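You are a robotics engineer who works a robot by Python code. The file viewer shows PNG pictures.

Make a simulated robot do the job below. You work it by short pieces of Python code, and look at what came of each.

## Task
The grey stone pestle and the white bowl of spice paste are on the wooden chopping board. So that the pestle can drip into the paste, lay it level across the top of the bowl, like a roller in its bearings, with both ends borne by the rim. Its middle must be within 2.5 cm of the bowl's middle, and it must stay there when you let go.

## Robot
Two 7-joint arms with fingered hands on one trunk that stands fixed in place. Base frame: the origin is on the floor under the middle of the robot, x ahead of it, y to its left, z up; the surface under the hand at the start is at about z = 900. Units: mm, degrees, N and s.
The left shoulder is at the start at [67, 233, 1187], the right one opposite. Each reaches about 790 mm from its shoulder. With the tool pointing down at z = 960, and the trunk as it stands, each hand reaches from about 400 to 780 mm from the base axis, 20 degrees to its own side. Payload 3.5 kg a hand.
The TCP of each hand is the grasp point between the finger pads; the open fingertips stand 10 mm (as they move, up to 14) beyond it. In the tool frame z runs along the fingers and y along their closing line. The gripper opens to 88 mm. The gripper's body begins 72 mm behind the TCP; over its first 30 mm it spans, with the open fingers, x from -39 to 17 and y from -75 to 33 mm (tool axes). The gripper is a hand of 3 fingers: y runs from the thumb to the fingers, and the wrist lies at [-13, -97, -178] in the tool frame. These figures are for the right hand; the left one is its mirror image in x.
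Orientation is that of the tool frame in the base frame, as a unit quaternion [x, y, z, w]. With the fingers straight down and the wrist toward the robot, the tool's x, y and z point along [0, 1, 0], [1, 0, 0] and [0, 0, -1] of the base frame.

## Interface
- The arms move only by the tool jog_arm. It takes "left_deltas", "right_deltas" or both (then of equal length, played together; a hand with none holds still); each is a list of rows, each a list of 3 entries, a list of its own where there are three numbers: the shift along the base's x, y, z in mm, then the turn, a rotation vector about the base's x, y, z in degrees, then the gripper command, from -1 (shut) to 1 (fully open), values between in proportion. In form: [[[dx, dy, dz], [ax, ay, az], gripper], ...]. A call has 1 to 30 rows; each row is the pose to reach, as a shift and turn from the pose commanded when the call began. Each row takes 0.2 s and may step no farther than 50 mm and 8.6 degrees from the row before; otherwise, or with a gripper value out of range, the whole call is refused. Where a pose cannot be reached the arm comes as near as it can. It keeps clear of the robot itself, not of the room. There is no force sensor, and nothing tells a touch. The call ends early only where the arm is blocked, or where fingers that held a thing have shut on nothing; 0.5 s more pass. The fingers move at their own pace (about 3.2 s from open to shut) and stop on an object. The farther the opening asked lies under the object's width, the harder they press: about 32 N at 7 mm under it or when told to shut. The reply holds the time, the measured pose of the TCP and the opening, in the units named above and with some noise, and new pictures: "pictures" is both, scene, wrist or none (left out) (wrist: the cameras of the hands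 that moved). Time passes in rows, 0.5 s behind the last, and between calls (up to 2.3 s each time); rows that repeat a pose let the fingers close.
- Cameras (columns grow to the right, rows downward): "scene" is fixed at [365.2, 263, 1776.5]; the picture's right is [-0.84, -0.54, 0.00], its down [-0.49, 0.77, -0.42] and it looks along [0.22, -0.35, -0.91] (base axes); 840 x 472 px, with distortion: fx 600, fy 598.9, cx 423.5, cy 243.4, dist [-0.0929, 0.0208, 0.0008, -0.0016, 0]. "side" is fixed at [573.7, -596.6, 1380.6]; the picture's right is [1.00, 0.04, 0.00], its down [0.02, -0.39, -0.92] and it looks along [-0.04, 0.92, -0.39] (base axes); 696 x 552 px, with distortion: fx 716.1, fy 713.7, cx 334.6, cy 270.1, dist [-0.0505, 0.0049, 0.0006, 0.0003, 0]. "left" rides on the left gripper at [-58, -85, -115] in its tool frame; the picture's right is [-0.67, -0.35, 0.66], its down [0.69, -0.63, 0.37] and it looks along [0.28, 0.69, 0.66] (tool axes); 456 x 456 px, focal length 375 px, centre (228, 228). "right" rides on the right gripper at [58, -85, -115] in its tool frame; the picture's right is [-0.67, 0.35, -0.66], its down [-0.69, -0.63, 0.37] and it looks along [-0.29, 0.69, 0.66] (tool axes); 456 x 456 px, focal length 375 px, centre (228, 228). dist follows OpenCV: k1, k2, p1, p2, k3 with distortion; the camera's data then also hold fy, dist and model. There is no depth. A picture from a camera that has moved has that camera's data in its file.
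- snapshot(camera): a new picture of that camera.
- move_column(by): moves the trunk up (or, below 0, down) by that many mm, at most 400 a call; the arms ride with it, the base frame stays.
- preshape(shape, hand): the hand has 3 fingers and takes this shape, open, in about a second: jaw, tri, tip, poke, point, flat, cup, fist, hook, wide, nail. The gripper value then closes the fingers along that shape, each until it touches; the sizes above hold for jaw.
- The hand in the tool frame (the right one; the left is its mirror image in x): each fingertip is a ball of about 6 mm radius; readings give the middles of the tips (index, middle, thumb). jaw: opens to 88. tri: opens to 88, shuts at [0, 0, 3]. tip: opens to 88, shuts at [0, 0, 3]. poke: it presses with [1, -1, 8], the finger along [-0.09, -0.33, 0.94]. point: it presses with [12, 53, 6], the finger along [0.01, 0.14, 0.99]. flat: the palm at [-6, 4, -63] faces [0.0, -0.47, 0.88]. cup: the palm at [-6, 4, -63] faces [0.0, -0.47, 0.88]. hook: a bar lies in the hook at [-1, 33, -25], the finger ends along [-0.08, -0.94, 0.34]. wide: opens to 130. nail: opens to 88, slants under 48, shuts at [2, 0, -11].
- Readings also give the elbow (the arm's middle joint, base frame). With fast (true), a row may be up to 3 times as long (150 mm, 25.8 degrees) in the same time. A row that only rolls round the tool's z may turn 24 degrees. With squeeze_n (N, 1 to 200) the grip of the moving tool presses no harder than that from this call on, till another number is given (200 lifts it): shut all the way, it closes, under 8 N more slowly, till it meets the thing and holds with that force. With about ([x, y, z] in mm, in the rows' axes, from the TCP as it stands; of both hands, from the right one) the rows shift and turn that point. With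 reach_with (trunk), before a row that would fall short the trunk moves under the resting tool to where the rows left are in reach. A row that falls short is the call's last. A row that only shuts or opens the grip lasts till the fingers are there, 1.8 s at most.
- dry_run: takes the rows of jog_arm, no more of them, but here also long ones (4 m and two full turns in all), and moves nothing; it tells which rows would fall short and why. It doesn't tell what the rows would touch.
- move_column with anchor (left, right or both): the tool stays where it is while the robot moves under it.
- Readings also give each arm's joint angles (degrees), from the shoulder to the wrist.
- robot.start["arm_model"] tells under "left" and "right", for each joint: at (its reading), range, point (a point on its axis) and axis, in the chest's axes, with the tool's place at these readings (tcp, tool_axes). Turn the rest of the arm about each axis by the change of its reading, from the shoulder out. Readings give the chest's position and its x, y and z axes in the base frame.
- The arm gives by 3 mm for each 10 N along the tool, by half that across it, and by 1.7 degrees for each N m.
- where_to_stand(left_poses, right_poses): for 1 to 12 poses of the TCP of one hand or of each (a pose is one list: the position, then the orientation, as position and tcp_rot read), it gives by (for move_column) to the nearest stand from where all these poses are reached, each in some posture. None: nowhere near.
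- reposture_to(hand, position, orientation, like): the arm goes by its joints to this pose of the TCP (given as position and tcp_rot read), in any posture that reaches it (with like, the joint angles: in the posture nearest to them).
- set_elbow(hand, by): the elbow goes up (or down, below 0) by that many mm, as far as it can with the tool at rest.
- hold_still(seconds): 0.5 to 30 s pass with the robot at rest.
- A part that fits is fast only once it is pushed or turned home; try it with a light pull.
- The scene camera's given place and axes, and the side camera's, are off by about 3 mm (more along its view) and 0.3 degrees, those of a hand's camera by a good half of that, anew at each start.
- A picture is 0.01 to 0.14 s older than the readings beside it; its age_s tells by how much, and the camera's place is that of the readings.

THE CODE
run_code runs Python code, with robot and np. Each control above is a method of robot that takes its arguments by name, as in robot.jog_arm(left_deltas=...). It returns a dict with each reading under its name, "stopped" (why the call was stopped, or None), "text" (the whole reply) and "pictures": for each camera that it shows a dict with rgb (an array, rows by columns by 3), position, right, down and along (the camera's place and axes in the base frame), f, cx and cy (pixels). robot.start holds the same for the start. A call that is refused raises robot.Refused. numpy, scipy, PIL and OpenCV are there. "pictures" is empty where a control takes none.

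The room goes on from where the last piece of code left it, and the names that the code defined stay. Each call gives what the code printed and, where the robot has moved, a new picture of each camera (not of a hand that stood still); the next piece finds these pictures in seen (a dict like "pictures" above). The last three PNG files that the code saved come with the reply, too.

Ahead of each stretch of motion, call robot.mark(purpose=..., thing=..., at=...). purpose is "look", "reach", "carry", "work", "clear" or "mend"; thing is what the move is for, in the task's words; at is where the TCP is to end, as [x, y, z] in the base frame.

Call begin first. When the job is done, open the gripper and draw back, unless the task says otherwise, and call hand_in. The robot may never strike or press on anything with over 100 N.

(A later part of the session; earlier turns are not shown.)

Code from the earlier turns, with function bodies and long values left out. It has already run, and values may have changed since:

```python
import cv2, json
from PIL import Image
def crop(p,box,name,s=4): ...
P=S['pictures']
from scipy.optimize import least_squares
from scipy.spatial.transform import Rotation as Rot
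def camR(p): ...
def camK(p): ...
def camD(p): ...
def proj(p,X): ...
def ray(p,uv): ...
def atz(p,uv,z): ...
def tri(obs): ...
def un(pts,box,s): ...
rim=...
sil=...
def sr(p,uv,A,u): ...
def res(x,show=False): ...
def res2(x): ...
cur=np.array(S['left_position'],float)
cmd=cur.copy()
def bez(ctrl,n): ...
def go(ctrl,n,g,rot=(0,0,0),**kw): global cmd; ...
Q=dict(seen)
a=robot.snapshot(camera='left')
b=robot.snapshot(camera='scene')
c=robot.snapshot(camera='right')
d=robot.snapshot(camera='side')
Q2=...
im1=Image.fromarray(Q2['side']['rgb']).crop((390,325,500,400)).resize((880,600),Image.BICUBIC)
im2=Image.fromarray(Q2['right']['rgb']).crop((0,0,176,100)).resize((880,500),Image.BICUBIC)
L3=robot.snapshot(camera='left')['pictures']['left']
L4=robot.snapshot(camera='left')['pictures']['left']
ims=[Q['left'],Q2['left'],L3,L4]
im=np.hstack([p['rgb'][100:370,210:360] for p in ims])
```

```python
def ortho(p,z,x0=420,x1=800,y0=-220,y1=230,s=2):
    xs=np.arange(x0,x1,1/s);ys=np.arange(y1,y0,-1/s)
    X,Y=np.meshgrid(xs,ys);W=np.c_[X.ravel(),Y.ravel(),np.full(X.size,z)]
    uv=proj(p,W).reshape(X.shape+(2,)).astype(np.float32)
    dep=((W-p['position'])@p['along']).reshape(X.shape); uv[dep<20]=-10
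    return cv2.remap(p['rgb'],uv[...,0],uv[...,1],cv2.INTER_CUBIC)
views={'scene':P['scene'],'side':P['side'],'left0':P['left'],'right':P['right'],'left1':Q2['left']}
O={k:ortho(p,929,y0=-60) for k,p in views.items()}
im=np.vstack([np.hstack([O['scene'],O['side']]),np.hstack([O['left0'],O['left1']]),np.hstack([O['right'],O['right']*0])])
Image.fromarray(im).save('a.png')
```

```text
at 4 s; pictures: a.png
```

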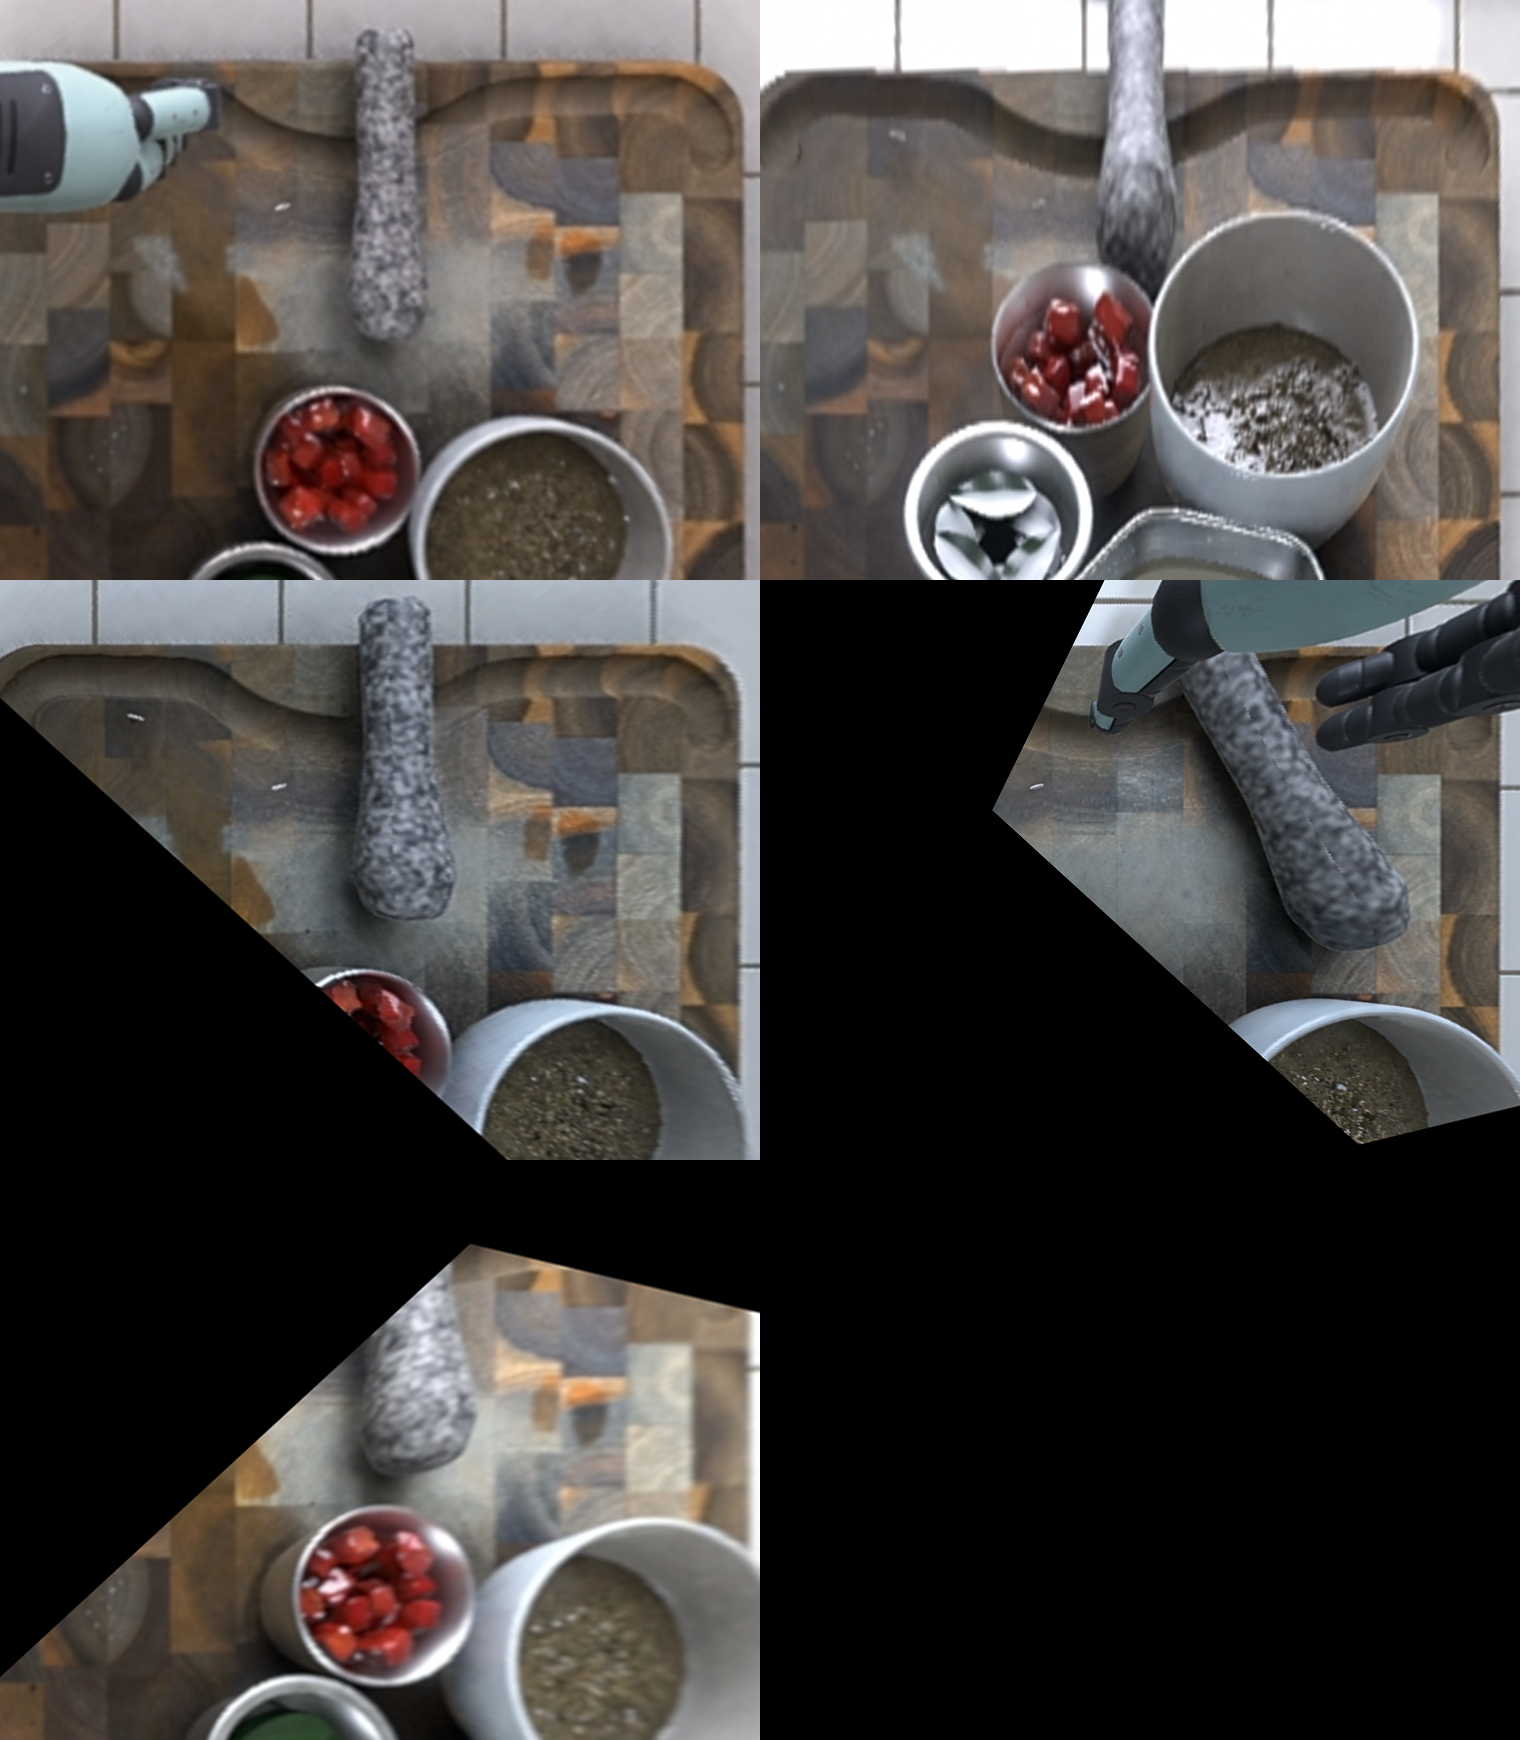

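```python
O={k:ortho(p,929,y0=-320,x0=400) for k,p in views.items()}
def hp(im):
    g=cv2.GaussianBlur(im.astype(np.float32),(0,0),2);g=np.log(g+15)
    return g-cv2.GaussianBlur(g,(0,0),10)
H={k:hp(v) for k,v in O.items()}
def o2w(c,r): return np.array([400+c/2,230-r/2,929])
obs=[];h=24;m=12
for r_ in range(150,1020,36):
  for c_ in range(70,750,36):
    T=H['scene'][r_-h:r_+h,c_-h:c_+h]
    gy,gx=np.gradient(T.mean(2));ev=np.linalg.eigvalsh([[ (gx*gx).mean(),(gx*gy).mean()],[(gx*gy).mean(),(gy*gy).mean()]])
    if ev[0]<0.25*ev[1]: continue
    o={'scene':proj(views['scene'],o2w(c_,r_))[0]}
    for k in views:
        if k=='scene':continue
        if (O[k][r_-h-m:r_+h+m,c_-h-m:c_+h+m].sum(2)==0).mean()>0.02: continue
        R_=cv2.matchTemplate(H[k][r_-h-m:r_+h+m,c_-h-m:c_+h+m],T,cv2.TM_CCOEFF_NORMED)
        _,v,_,(i,j)=cv2.minMaxLoc(R_)
        if v>0.82 and 0<i<2*m and 0<j<2*m:
            di=.5*(R_[j,i-1]-R_[j,i+1])/(R_[j,i-1]-2*R_[j,i]+R_[j,i+1]);dj=.5*(R_[j-1,i]-R_[j+1,i])/(R_[j-1,i]-2*R_[j,i]+R_[j+1,i])
            o[k]=proj(views[k],o2w(c_+i+di-m,r_+j+dj-m))[0]
    if len(o)>1: obs.append((o2w(c_,r_),o))
print(len(obs),{k:sum(k in o for _,o in obs) for k in views})
def adj(p,e):
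    q=dict(p);R=Rot.from_rotvec(np.radians(e[3:])).as_matrix()
    q['position']=p['position']+e[:3]
    for a in('right','down','along'): q[a]=R@p[a]
    return q
grp={'scene':0,'side':1,'left0':2,'left1':2,'right':3}
idx={k:[i for i,(_,o) in enumerate(obs) if k in o] for k in views}
UV={k:np.array([obs[i][1][k] for i in idx[k]]) for k in views}
sig=np.r_[[3,3,5,.3,.3,.3],[3,5,3,.3,.3,.3],[1.8]*3,[.2]*3,[1.8]*3,[.2]*3,[.4]*3,[.08]*3]
def rb(x):
    W=np.c_[x[31:].reshape(-1,2),np.full(len(obs),x[30])];r=[x[:30]/sig]
    for k in views:
        e=x[6*grp[k]:6*grp[k]+6]+(x[24:30] if k=='left0' else 0)
        r.append(((proj(adj(views[k],e),W[idx[k]])-UV[k])/(0.6 if k=='left1' else 0.35)).ravel())
    return np.concatenate(r)
fb=least_squares(rb,np.r_[np.zeros(30),929,np.array([w[:2] for w,_ in obs]).ravel()],loss='soft_l1',f_scale=2)
E=fb.x[:30].reshape(5,6);print(np.round(E,2),fb.x[30],np.std(fb.fun))
PA={'scene':adj(P['scene'],E[0]),'side':adj(P['side'],E[1]),'left':adj(P['left'],E[2]+E[4]),'right':adj(P['right'],E[3])}
QA={'scene':adj(Q2['scene'],E[0]),'side':adj(Q2['side'],E[1]),'left':adj(Q2['left'],E[2]),'right':adj(Q2['right'],E[3])}
def res2(x):
    r=[]
    for k,uv in rim.items():
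        X=atz(PA[k],uv,x[2]); r+=list(np.hypot(X[:,0]-x[0],X[:,1]-x[1])-x[3])
    return r
f2=least_squares(res2,[650,0,980,55]);print(f2.x,np.round(f2.fun,1))
sil2={'left':un([(72,868),(110,785),(150,695),(195,600),(235,505),(265,410),(290,320),(320,225),(345,165),(578,280),(540,345),(490,425),(440,505),(390,595),(345,700),(300,800),(260,895),(222,990)],(200,100),4),
'scene':un([(236,235),(232,310),(230,390),(205,600),(190,670),(172,760),(155,850),(443,270),(425,335),(345,690),(328,770),(312,860)],(265,240),8),
'side':un([(240,155),(300,203),(380,260),(460,322),(540,365),(620,405),(130,290),(200,355),(270,415),(340,470)],(390,325),8),
'right':un([(180,20),(260,65),(340,110),(420,142),(500,185),(560,215),(60,100),(140,145),(220,188),(300,238),(380,295),(460,350)],(0,0),5)}
kk=np.array([10,20,32,45,60,75,100,130,145])
def pose(x):
    a,t=np.radians(x[3:5]); return np.array(x[:3]),np.array([-np.sin(a)*np.cos(t),np.cos(a)*np.cos(t),np.sin(t)])
def resp(x,show=False):
    r=[]
    for C,sl,xx in ((PA,sil,x[:5]),(QA,sil2,x[5:10])):
        A,u=pose(xx)
        for k,uv in sl.items():
            s,d=sr(C[k],uv,A,u); r+=list(abs(d)-np.interp(s,kk,x[10:]))
            if show: print(k,np.round(np.c_[s,d],1).tolist())
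    A,u=pose(x[:5]); r.append(sr(PA['left'],un([(865,125)],(295,130),8),A,u)[0][0])
    A,u=pose(x[5:10]); r.append(sr(QA['left'],un([(530,84)],(200,100),4),A,u)[0][0]); r.append(sr(QA['right'],un([(635,355)],(0,0),5),A,u)[0][0])
    r+=list(0.05*np.diff(x[10:]))
    return r
fp=least_squares(resp,[607,66,950,0,-3,690,65,950,25,-3,17,19,18,16,14,13,13,13,13]);print(np.round(fp.x,2),np.std(fp.fun));resp(fp.x,True)
A,u=pose(fp.x[5:10]);print([A+s*u for s in (0,66,75,151)])
print(sr(QA['scene'],un([(225,938)],(265,240),8),A,u))
```

```text
134 {'scene': 134, 'side': 55, 'left0': 49, 'right': 73, 'left1': 7}
[[-0.62  0.03  3.37  0.01  0.17 -0.13]
 [-1.23 -3.1   1.73  0.16  0.02  0.06]
 [-0.13  1.16  0.91 -0.1   0.01 -0.03]
 [ 0.8  -0.75 -2.24 -0.16  0.09 -0.08]
 [-0.02 -0.16 -0.05 -0.04  0.02 -0.04]] 931.9465373631258 0.392601684511416
[666.310177   -25.08522478 987.70999328  58.12111607] [ 0.6  0.8  0.7  0.2 -0.5 -0.1  0.7  0.3 -0.4  0.3 -0.6 -0.4 -0.4  0.5
 -0.2 -0.3 -0.2 -0.2 -0.4  0.1 -0.1 -0.3 -0.4 -0.6 -0.  -0.8 -0.2  1.5
 -1.1  0.1  0.  -0.7  0.1  0.3 -0.6  0.7  1.4  0.7  0.1  0.2 -0.3  0.3
 -0.  -0.2 -0.5]
[ 6.0446e+02  6.4090e+01  9.5098e+02 -2.2000e-01 -2.3700e+00  6.9891e+02
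  5.1510e+01  9.5289e+02  2.6590e+01 -3.2100e+00  1.4460e+01  1.9670e+01
  1.8370e+01  1.6990e+01  1.5250e+01  1.3470e+01  1.3460e+01  1.3640e+01
  1.3710e+01] 0.5942367134750222
scene [[137.0, 14.1], [121.8, 13.4], [107.0, 13.5], [92.0, 13.5], [75.5, 14.6], [58.7, 15.7], [42.6, 16.2], [27.3, 18.3], [16.4, 17.2], [13.8, -16.6], [26.5, -17.7], [42.6, -16.8], [59.8, -15.7], [74.6, -13.1], [91.7, -13.3], [108.6, -13.5], [125.8, -13.0], [135.1, -13.3]]
left [[131.2, 13.7], [118.2, 13.8], [101.8, 13.5], [87.8, 13.1], [73.6, 13.2], [60.6, 14.4], [46.8, 16.6], [33.2, 18.7], [22.3, 20.3], [21.9, -19.0], [34.4, -17.0], [48.1, -15.9], [61.6, -14.3], [75.9, -13.2], [94.2, -13.7], [110.2, -13.6], [129.4, -14.1]]
side [[146.2, -13.8], [120.7, -13.5], [91.3, -13.5], [70.9, -14.9], [48.9, -17.7], [28.0, -19.2], [143.5, 13.5], [118.2, 13.0], [88.9, 12.9], [68.2, 15.0], [45.9, 17.9], [24.9, 19.1]]
right [[87.3, 13.2], [69.7, 12.9], [50.1, 14.3], [31.2, 17.2], [18.8, 19.2], [68.1, -13.0], [51.5, -15.3], [33.7, -18.6], [18.0, -19.2]]
left [[135.9, 13.9], [122.1, 13.7], [107.2, 13.7], [91.3, 13.3], [75.6, 13.6], [60.5, 15.3], [46.4, 17.4], [31.2, 19.1], [21.2, 19.3], [24.3, -19.7], [35.4, -18.5], [49.3, -16.5], [63.3, -14.5], [78.7, -13.1], [95.8, -13.3], [112.1, -13.2], [127.5, -13.4], [142.6, -13.9]]
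scene [[25.7, 19.8], [40.1, 18.0], [55.2, 15.7], [94.7, 13.2], [107.8, 13.5], [124.5, 13.8], [140.9, 13.9], [25.7, -18.8], [38.7, -17.6], [107.0, -14.3], [121.9, -13.7], [138.4, -13.7]]
side [[139.8, 13.9], [121.7, 13.6], [99.4, 14.1], [77.5, 14.0], [58.7, 16.0], [41.0, 18.3], [140.3, -13.0], [117.9, -13.8], [97.1, -14.1], [77.9, -13.7]]
right [[108.3, 12.6], [92.4, 13.0], [75.7, 13.5], [59.4, 16.3], [41.5, 17.2], [27.7, 18.4], [122.6, -13.6], [107.1, -13.7], [91.0, -13.5], [73.7, -14.6], [55.1, -17.0], [35.7, -19.3]]
[array([698.91074976,  51.51304747, 952.89485748]), array([669.41811996, 110.44138716, 949.20222036]), array([665.39639771, 118.47706985, 948.69867893]), array([631.43518764, 186.33394586, 944.44655134])]
(array([154.4263997]), array([-0.93804331]))
at 4 s; pictures: none, as the robot has not moved
```

```python
G=A+67*u; G[2]=948.5; print(G)
n=12
path=bez([cmd,(G[0],G[1],1008),(G[0],G[1],1008),(G[0],G[1],1000),G],n)
t=np.clip(np.arange(1,n+1)/7,0,1);t=t*t*(3-2*t)
rows=[[[float(v) for v in p-cmd],[0,0,float(26.6*a)],0.35] for p,a in zip(path,t)]
print(np.round(np.c_[path,26.6*t],1))
B=f2.x[:3]
uh=np.array([u[0],u[1],0]);uh/=np.linalg.norm(uh)
T=B-10*uh+np.array([0,0,16])
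dr=robot.dry_run(left_deltas=rows+[[list(map(float,p-cmd)),[0,0,26.6],0.35] for p in (G+[0,0,75],T+[0,0,20],T,T+[0,0,90])]);print(dr['text'])
if 'every row' in dr['text']:
    robot.mark(purpose='reach',thing='grey stone pestle',at=[float(v) for v in G])
    r2=robot.jog_arm(left_deltas=rows);cmd=G.copy();print(r2['text'])
```

```text
[668.97126193 111.3342408  948.5       ]
[[ 611.7  130.4 1005.2    1.5]
 [ 623.4  126.5 1005.8    5.3]
 [ 637.6  121.8 1006.3   10.5]
 [ 650.3  117.6 1006.4   16.1]
 [ 659.6  114.5 1005.3   21.3]
 [ 665.1  112.6 1002.1   25.1]
 [ 667.7  111.7  996.    26.6]
 [ 668.7  111.4  986.7   26.6]
 [ 668.9  111.3  974.8   26.6]
 [ 669.   111.3  962.4   26.6]
 [ 669.   111.3  952.5   26.6]
 [ 669.   111.3  948.5   26.6]]
left hand would fall short: row 14, 15, 16 (row 14: the arm is stretched; short by 8.0 mm and 0.0 degrees; no clear posture reaches the last pose from here; it does with the tool turned by [-9.0, -28.0, 0.0] degrees about the base axes; with reach_with the robot looks for a place from which the rows are in reach)
left fingertips at the last pose, as now bent (base frame): [[703.0, -23.0, 1091.0], [697.0, -11.0, 1092.0], [637.0, -51.0, 1093.0]]
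at 4 s; pictures: scene, side
```

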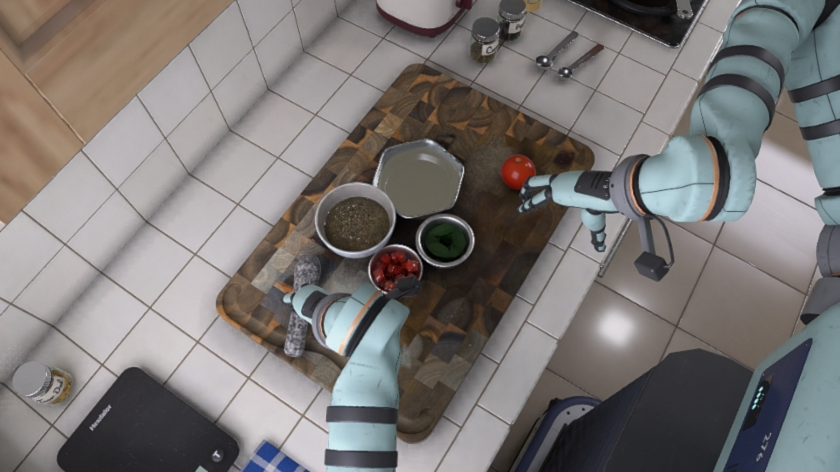

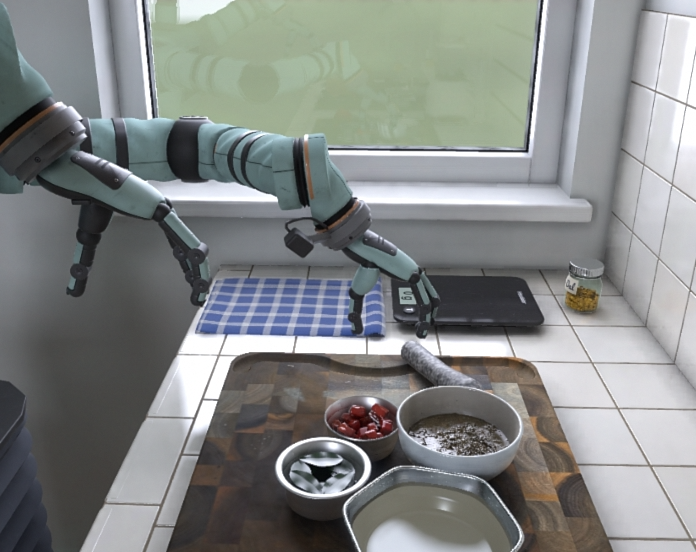

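```python
YP=-10.
up=np.array([-np.sin(np.radians(YP)),np.cos(np.radians(YP)),0])
T=B-10*up+np.array([0,0,16])
dr=robot.dry_run(left_deltas=rows+[[list(map(float,G+[0,0,75]-cmd)),[0,0,26.6],0.35]]+[[list(map(float,p-cmd)),[0,0,YP],0.35] for p in (T+[0,0,20],T+[10,-10,0],T+[0,0,90])]);print(dr['text'])
if 'every row' in dr['text']:
    robot.mark(purpose='reach',thing='grey stone pestle',at=[float(v) for v in G])
    r2=robot.jog_arm(left_deltas=rows);cmd=G.copy();print(r2['text'])
```

```text
every row is in reach
left fingertips at the last pose, as now bent (base frame): [[697.0, -47.0, 1091.0], [699.0, -33.0, 1092.0], [628.0, -29.0, 1093.0]]
t: 6.6
left_position: [667.6, 110.7, 949.1]
left_tcp_rot: [0.524, 0.852, 0.001, -0.002]
left_gripper_width: 58.2
left_shape: jaw
left_fingertips: [[-5.7, 35.0, 4.3], [8.2, 34.6, 3.0], [0.2, -35.9, 1.8]]
left_joint angles: [84.0, 29.2, -66.4, 62.7, 73.8, -97.4, 108.6]
left_elbow: [363.7, 273.2, 1136.1]
right_position: [396.3, -86.6, 1150.9]
right_tcp_rot: [0.707, 0.708, -0.001, -0.001]
right_gripper_width: 87.9
right_shape: jaw
right_fingertips: [[5.0, 48.9, 1.9], [-9.5, 50.6, 2.9], [-0.4, -49.7, 1.0]]
right_joint angles: [116.0, 62.7, -71.5, 130.3, 119.6, -109.2, 129.2]
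right_elbow: [288.7, -387.3, 1328.6]
left joints allow a turn about the tool's z of: [100.0, -30.0]
trunk travel left (down, up): [-246.0, 209.0]
chest position: [10.0, -0.7, 1169.7]
chest axes: [[0.9928, 0.0, -0.1196], [0.0, 1.0, 0.0002], [0.1196, -0.0002, 0.9928]]
at 7 s; pictures: scene, left, side
```

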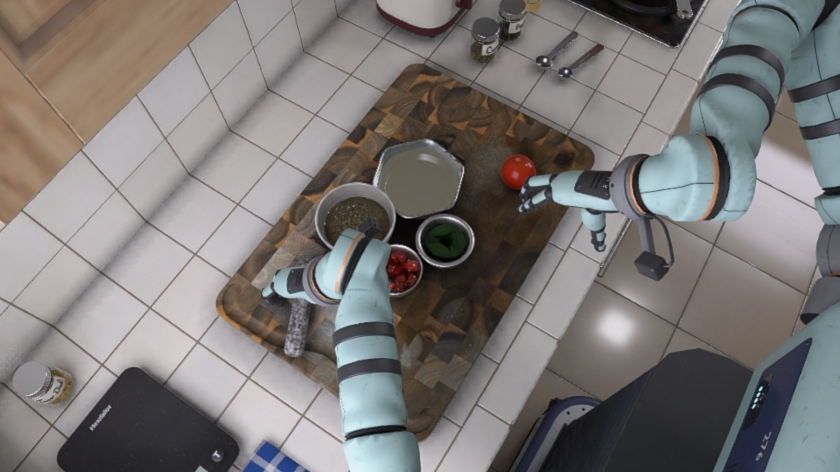

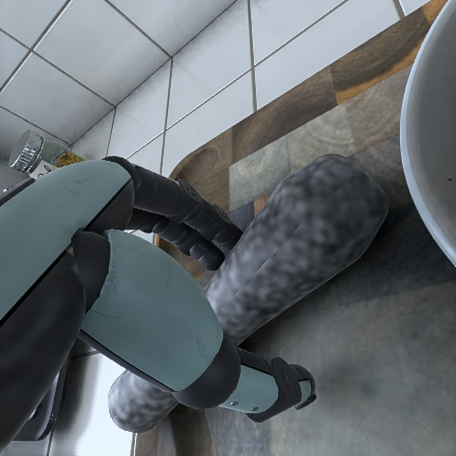

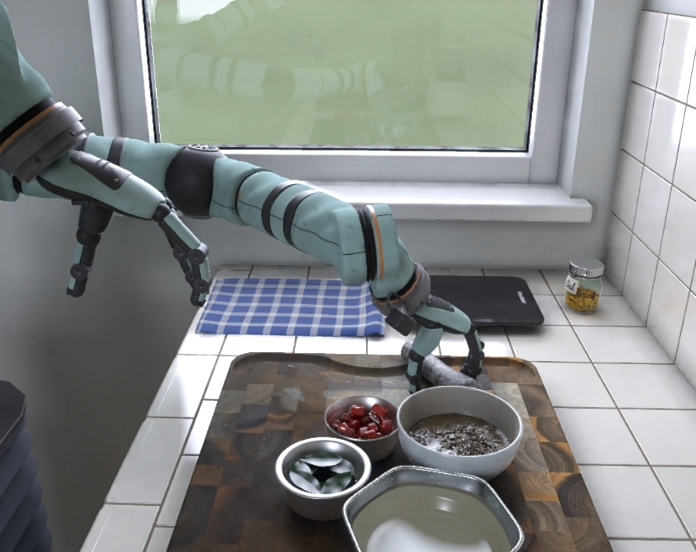

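```python
R2=dict(seen)
ps=np.array([0,3,10,22,32,45,60,75,100,130,143,150,153]);pr=np.array([3,11,15.5,19.6,18.5,17,15.2,13.5,13.5,13.7,13.8,10,3])
def rings(A,u):
    e1=np.cross(u,[0,0,1]);e1/=np.linalg.norm(e1);e2=np.cross(u,e1);th=np.linspace(0,2*np.pi,40)
    return [A+s*u+r*(np.outer(np.cos(th),e1)+np.outer(np.sin(th),e2)) for s,r in zip(ps,pr)]
def overlay(p,curves,name,s=3,box=None):
    im=cv2.resize(p['rgb'],None,fx=s,fy=s,interpolation=cv2.INTER_CUBIC)
    for c in curves:
        uv=(proj(p,c)+.5)*s-.5
        cv2.polylines(im,[np.round(uv*8).astype(np.int32)],False,(255,255,0),1,cv2.LINE_AA,3)
    if box: im=im[box[1]*s:box[3]*s,box[0]*s:box[2]*s]
    Image.fromarray(im).save(name)
def ladj(p,yaw):
    Rz=Rot.from_euler('z',yaw,degrees=True); return adj(p,np.r_[Rz.apply(E[2][:3]),Rz.apply(E[2][3:])])
overlay(ladj(R2['left'],26.6),rings(A,u),'a.png')
```

```text
at 7 s; pictures: a.png
```

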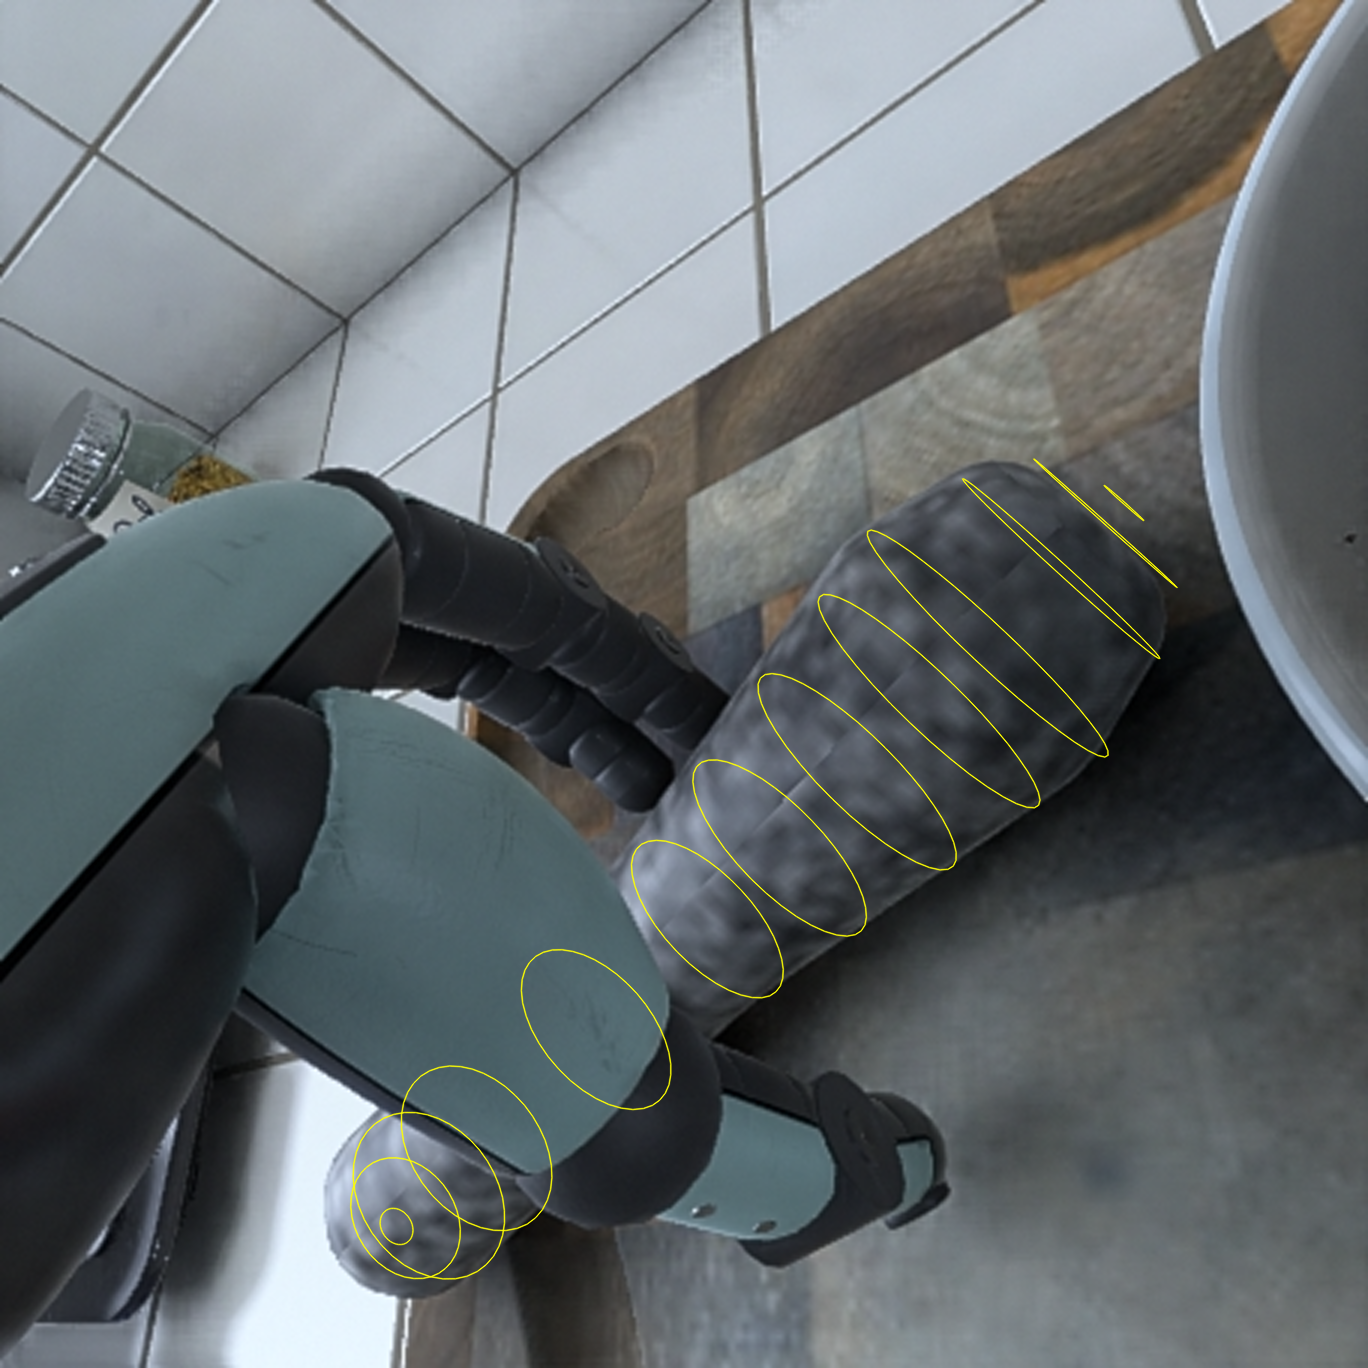

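```python
r3=robot.jog_arm(left_deltas=[[[0,0,0],[0,0,0],-1]],squeeze_n=22);print(r3['text'])
```

```text
t: 9.6
left_position: [667.2, 111.6, 950.2]
left_tcp_rot: [0.524, 0.852, 0.001, -0.002]
left_gripper_width: 19.3
left_shape: jaw
left_fingertips: [[-4.2, 15.6, 3.1], [10.5, 15.1, 3.0], [0.1, -16.9, 2.3]]
left_joint angles: [84.0, 29.2, -66.4, 62.9, 73.9, -97.6, 108.8]
left_elbow: [363.7, 273.2, 1136.1]
right_position: [396.5, -86.5, 1150.8]
right_tcp_rot: [0.707, 0.708, -0.001, -0.001]
right_gripper_width: 87.9
right_shape: jaw
right_fingertips: [[5.0, 48.9, 1.9], [-9.5, 50.6, 2.9], [-0.4, -49.7, 1.0]]
right_joint angles: [116.1, 62.7, -71.5, 130.4, 119.6, -109.2, 129.2]
right_elbow: [288.7, -387.3, 1328.6]
left joints allow a turn about the tool's z of: [100.0, -40.0]
trunk travel left (down, up): [-246.0, 209.0]
chest position: [8.6, -1.0, 1170.3]
chest axes: [[0.9928, 0.0, -0.1201], [0.0, 1.0, 0.0002], [0.1201, -0.0002, 0.9928]]
at 10 s; pictures: scene, left, side
```

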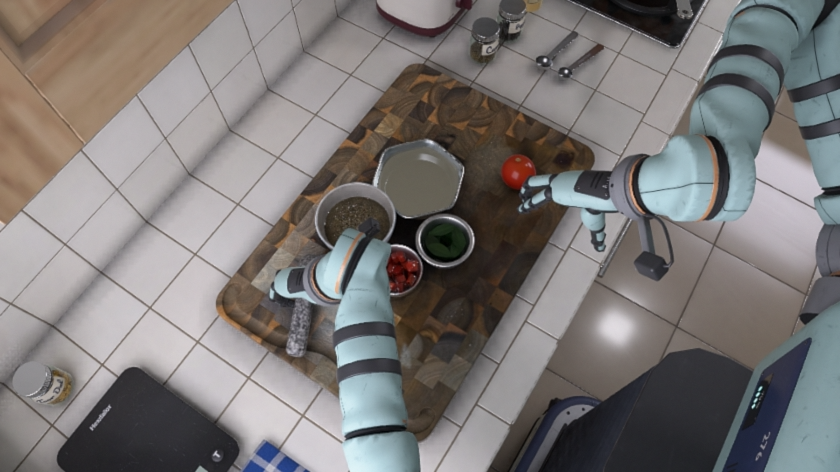

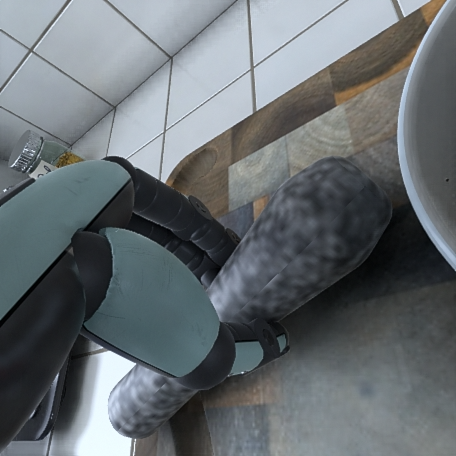

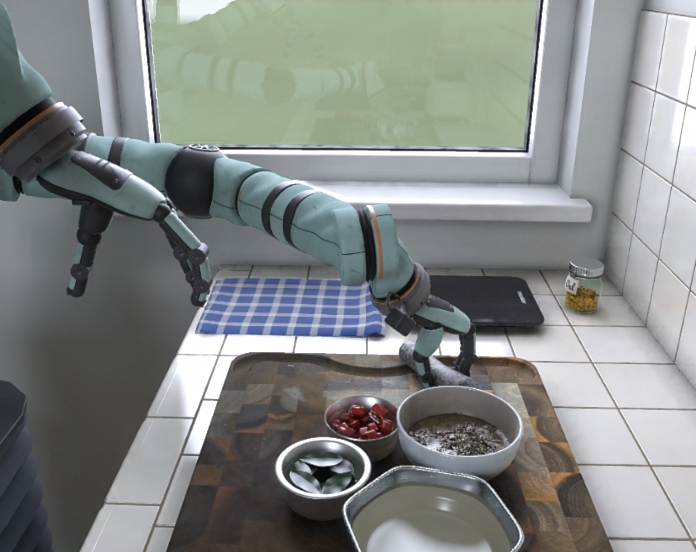

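```python
R3=dict(seen)
robot.mark(purpose='carry',thing='grey stone pestle',at=[float(v) for v in T])
r4=go([G+[0,0,50],G+[0,-6,78]],8,-1)
```

```text
t: 11.5
left_position: [667.6, 104.2, 1027.9]
left_tcp_rot: [0.524, 0.852, 0.001, -0.002]
left_gripper_width: 19.4
left_shape: jaw
left_fingertips: [[-4.2, 15.6, 3.1], [10.5, 15.1, 3.0], [0.1, -16.9, 2.3]]
left_joint angles: [91.4, 30.8, -64.2, 63.2, 82.6, -105.9, 109.3]
left_elbow: [364.6, 272.3, 1178.4]
right_position: [396.5, -86.7, 1150.5]
right_tcp_rot: [0.707, 0.708, -0.001, -0.001]
right_gripper_width: 87.9
right_shape: jaw
right_fingertips: [[5.0, 48.9, 1.9], [-9.5, 50.6, 2.9], [-0.4, -49.7, 1.0]]
right_joint angles: [116.3, 62.8, -71.5, 130.3, 119.9, -109.3, 129.2]
right_elbow: [284.1, -386.9, 1328.9]
left joints allow a turn about the tool's z of: [100.0, -40.0]
trunk travel left (down, up): [-246.0, 209.0]
chest position: [10.8, -1.3, 1168.2]
chest axes: [[0.9926, 0.0, -0.1213], [0.0, 1.0, 0.0003], [0.1213, -0.0003, 0.9926]]
at 12 s; pictures: scene, left, side
```

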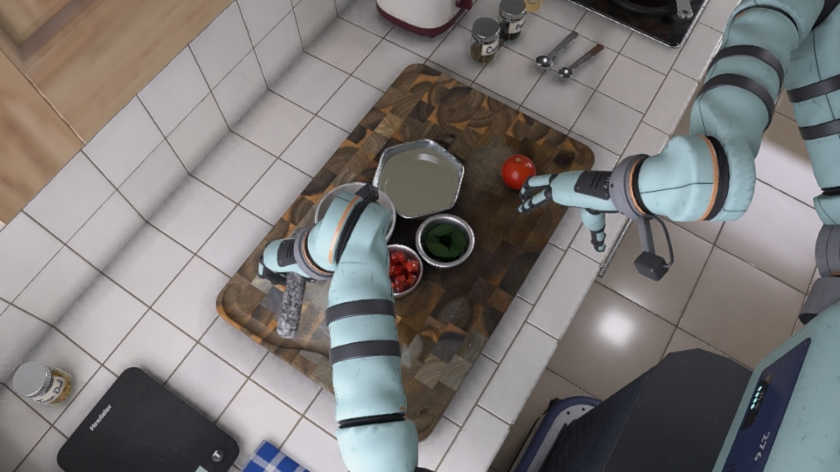

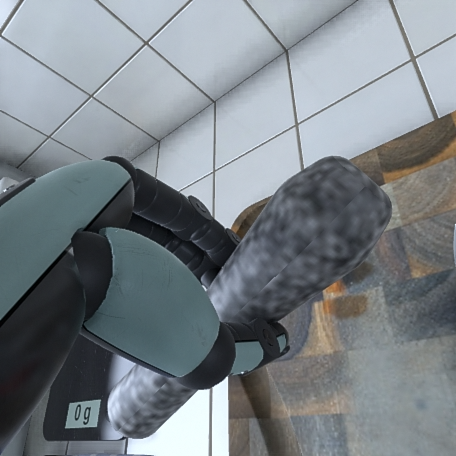

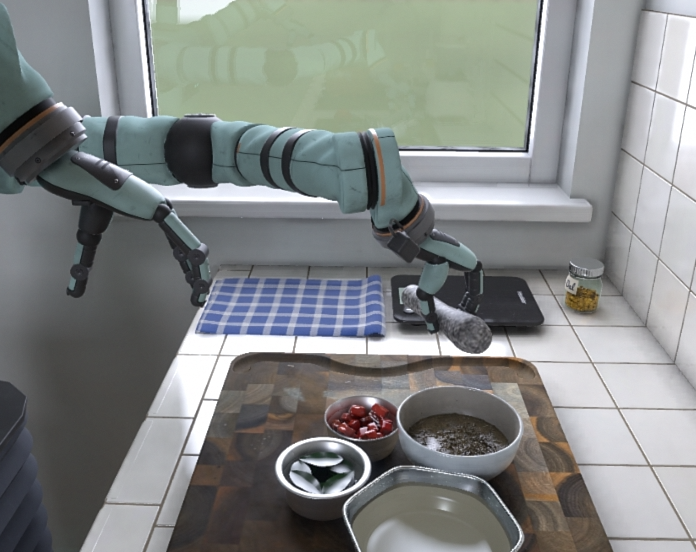

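```python
R4=dict(seen)
T=B-11*up; T[2]=1020
n=14
path=bez([cmd,cmd+[0,-45,4],T+[0,15,10],T],n)
t=np.arange(1,n+1)/n;t=t*t*(3-2*t)
rows=[[[float(v) for v in p-cmd],[0,0,float((YP-26.6)*a)],-1] for p,a in zip(path,t)]
dr=robot.dry_run(left_deltas=rows);print(dr['text'])
if 'every row' in dr['text']:
    r5=robot.jog_arm(left_deltas=rows);cmd=T.copy();print(cmd,r5['text'])
```

```text
every row is in reach
left fingertips at the last pose, as now bent (base frame): [[678.0, -43.0, 1018.0], [680.0, -29.0, 1018.0], [646.0, -34.0, 1019.0]]
[ 664.40004704  -35.91811006 1020.        ] t: 15.5
left_position: [663.6, -38.2, 1020.9]
left_tcp_rot: [0.766, 0.643, -0.003, 0.001]
left_gripper_width: 19.4
left_shape: jaw
left_fingertips: [[-3.1, 15.2, 3.1], [8.4, 14.7, 2.8], [1.2, -17.5, 2.2]]
left_joint angles: [93.2, 16.7, -59.8, 51.5, 77.5, -83.2, 68.6]
left_elbow: [367.7, 198.1, 1166.6]
right_position: [396.3, -86.8, 1151.1]
right_tcp_rot: [0.707, 0.708, -0.001, -0.001]
right_gripper_width: 87.9
right_shape: jaw
right_fingertips: [[5.0, 48.9, 1.9], [-9.5, 50.6, 2.9], [-0.4, -49.7, 1.0]]
right_joint angles: [116.4, 62.8, -71.5, 130.3, 120.0, -109.3, 129.2]
right_elbow: [285.9, -388.1, 1328.7]
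left joints allow a turn about the tool's z of: [50.0, -40.0]
trunk travel left (down, up): [-246.0, 209.0]
chest position: [10.8, -1.7, 1168.4]
chest axes: [[0.9926, 0.0001, -0.1212], [0.0, 1.0, 0.0007], [0.1212, -0.0007, 0.9926]]
at 15 s; pictures: scene, left, side
```

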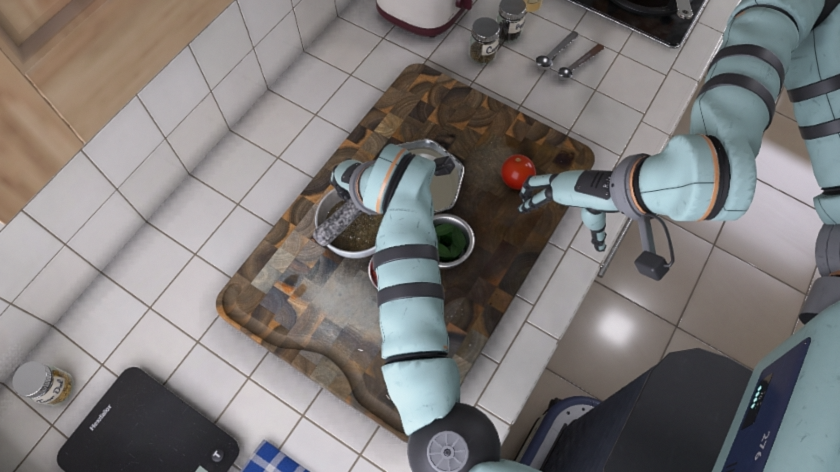

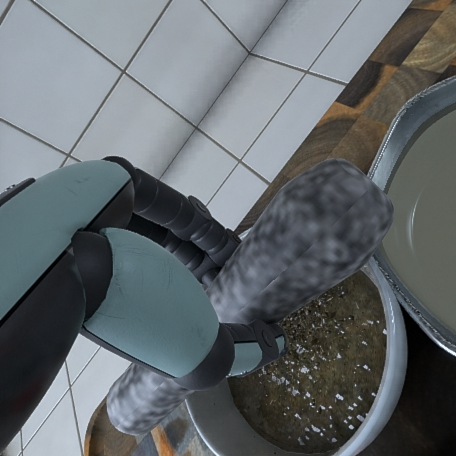

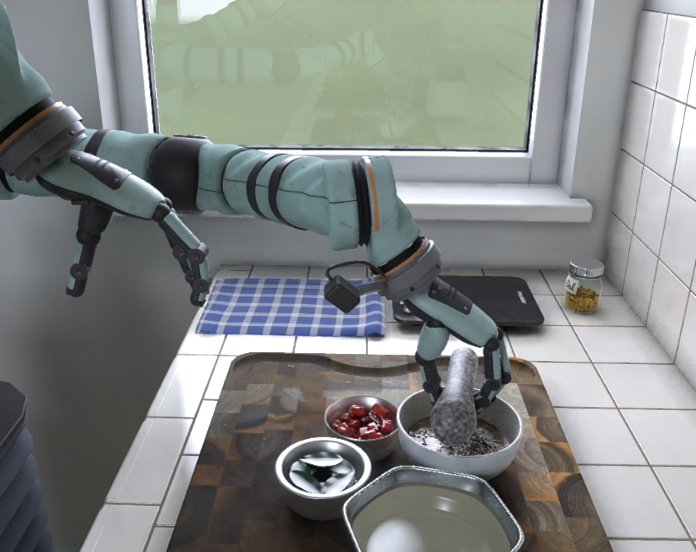

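```python
R5=dict(seen)
C5={'scene':adj(R5['scene'],E[0]),'side':adj(R5['side'],E[1]),'left':ladj(R5['left'],YP),'right':adj(robot.snapshot(camera='right')['pictures']['right'],E[3])}
crop(C5['left'],(90,140,430,456),'a.png',4)
crop(C5['right'],(110,30,260,180),'b.png',7)
im1=Image.fromarray(C5['side']['rgb']).crop((415,340,505,460)).resize((720,960),Image.BICUBIC)
im2=Image.fromarray(C5['scene']['rgb']).crop((300,170,390,290)).resize((720,960),Image.BICUBIC)
im=Image.new('RGB',(1440,960));im.paste(im1,(0,0));im.paste(im2,(720,0));im.save('c.png')
```

```text
at 15 s; pictures: a.png, b.png, c.png
```

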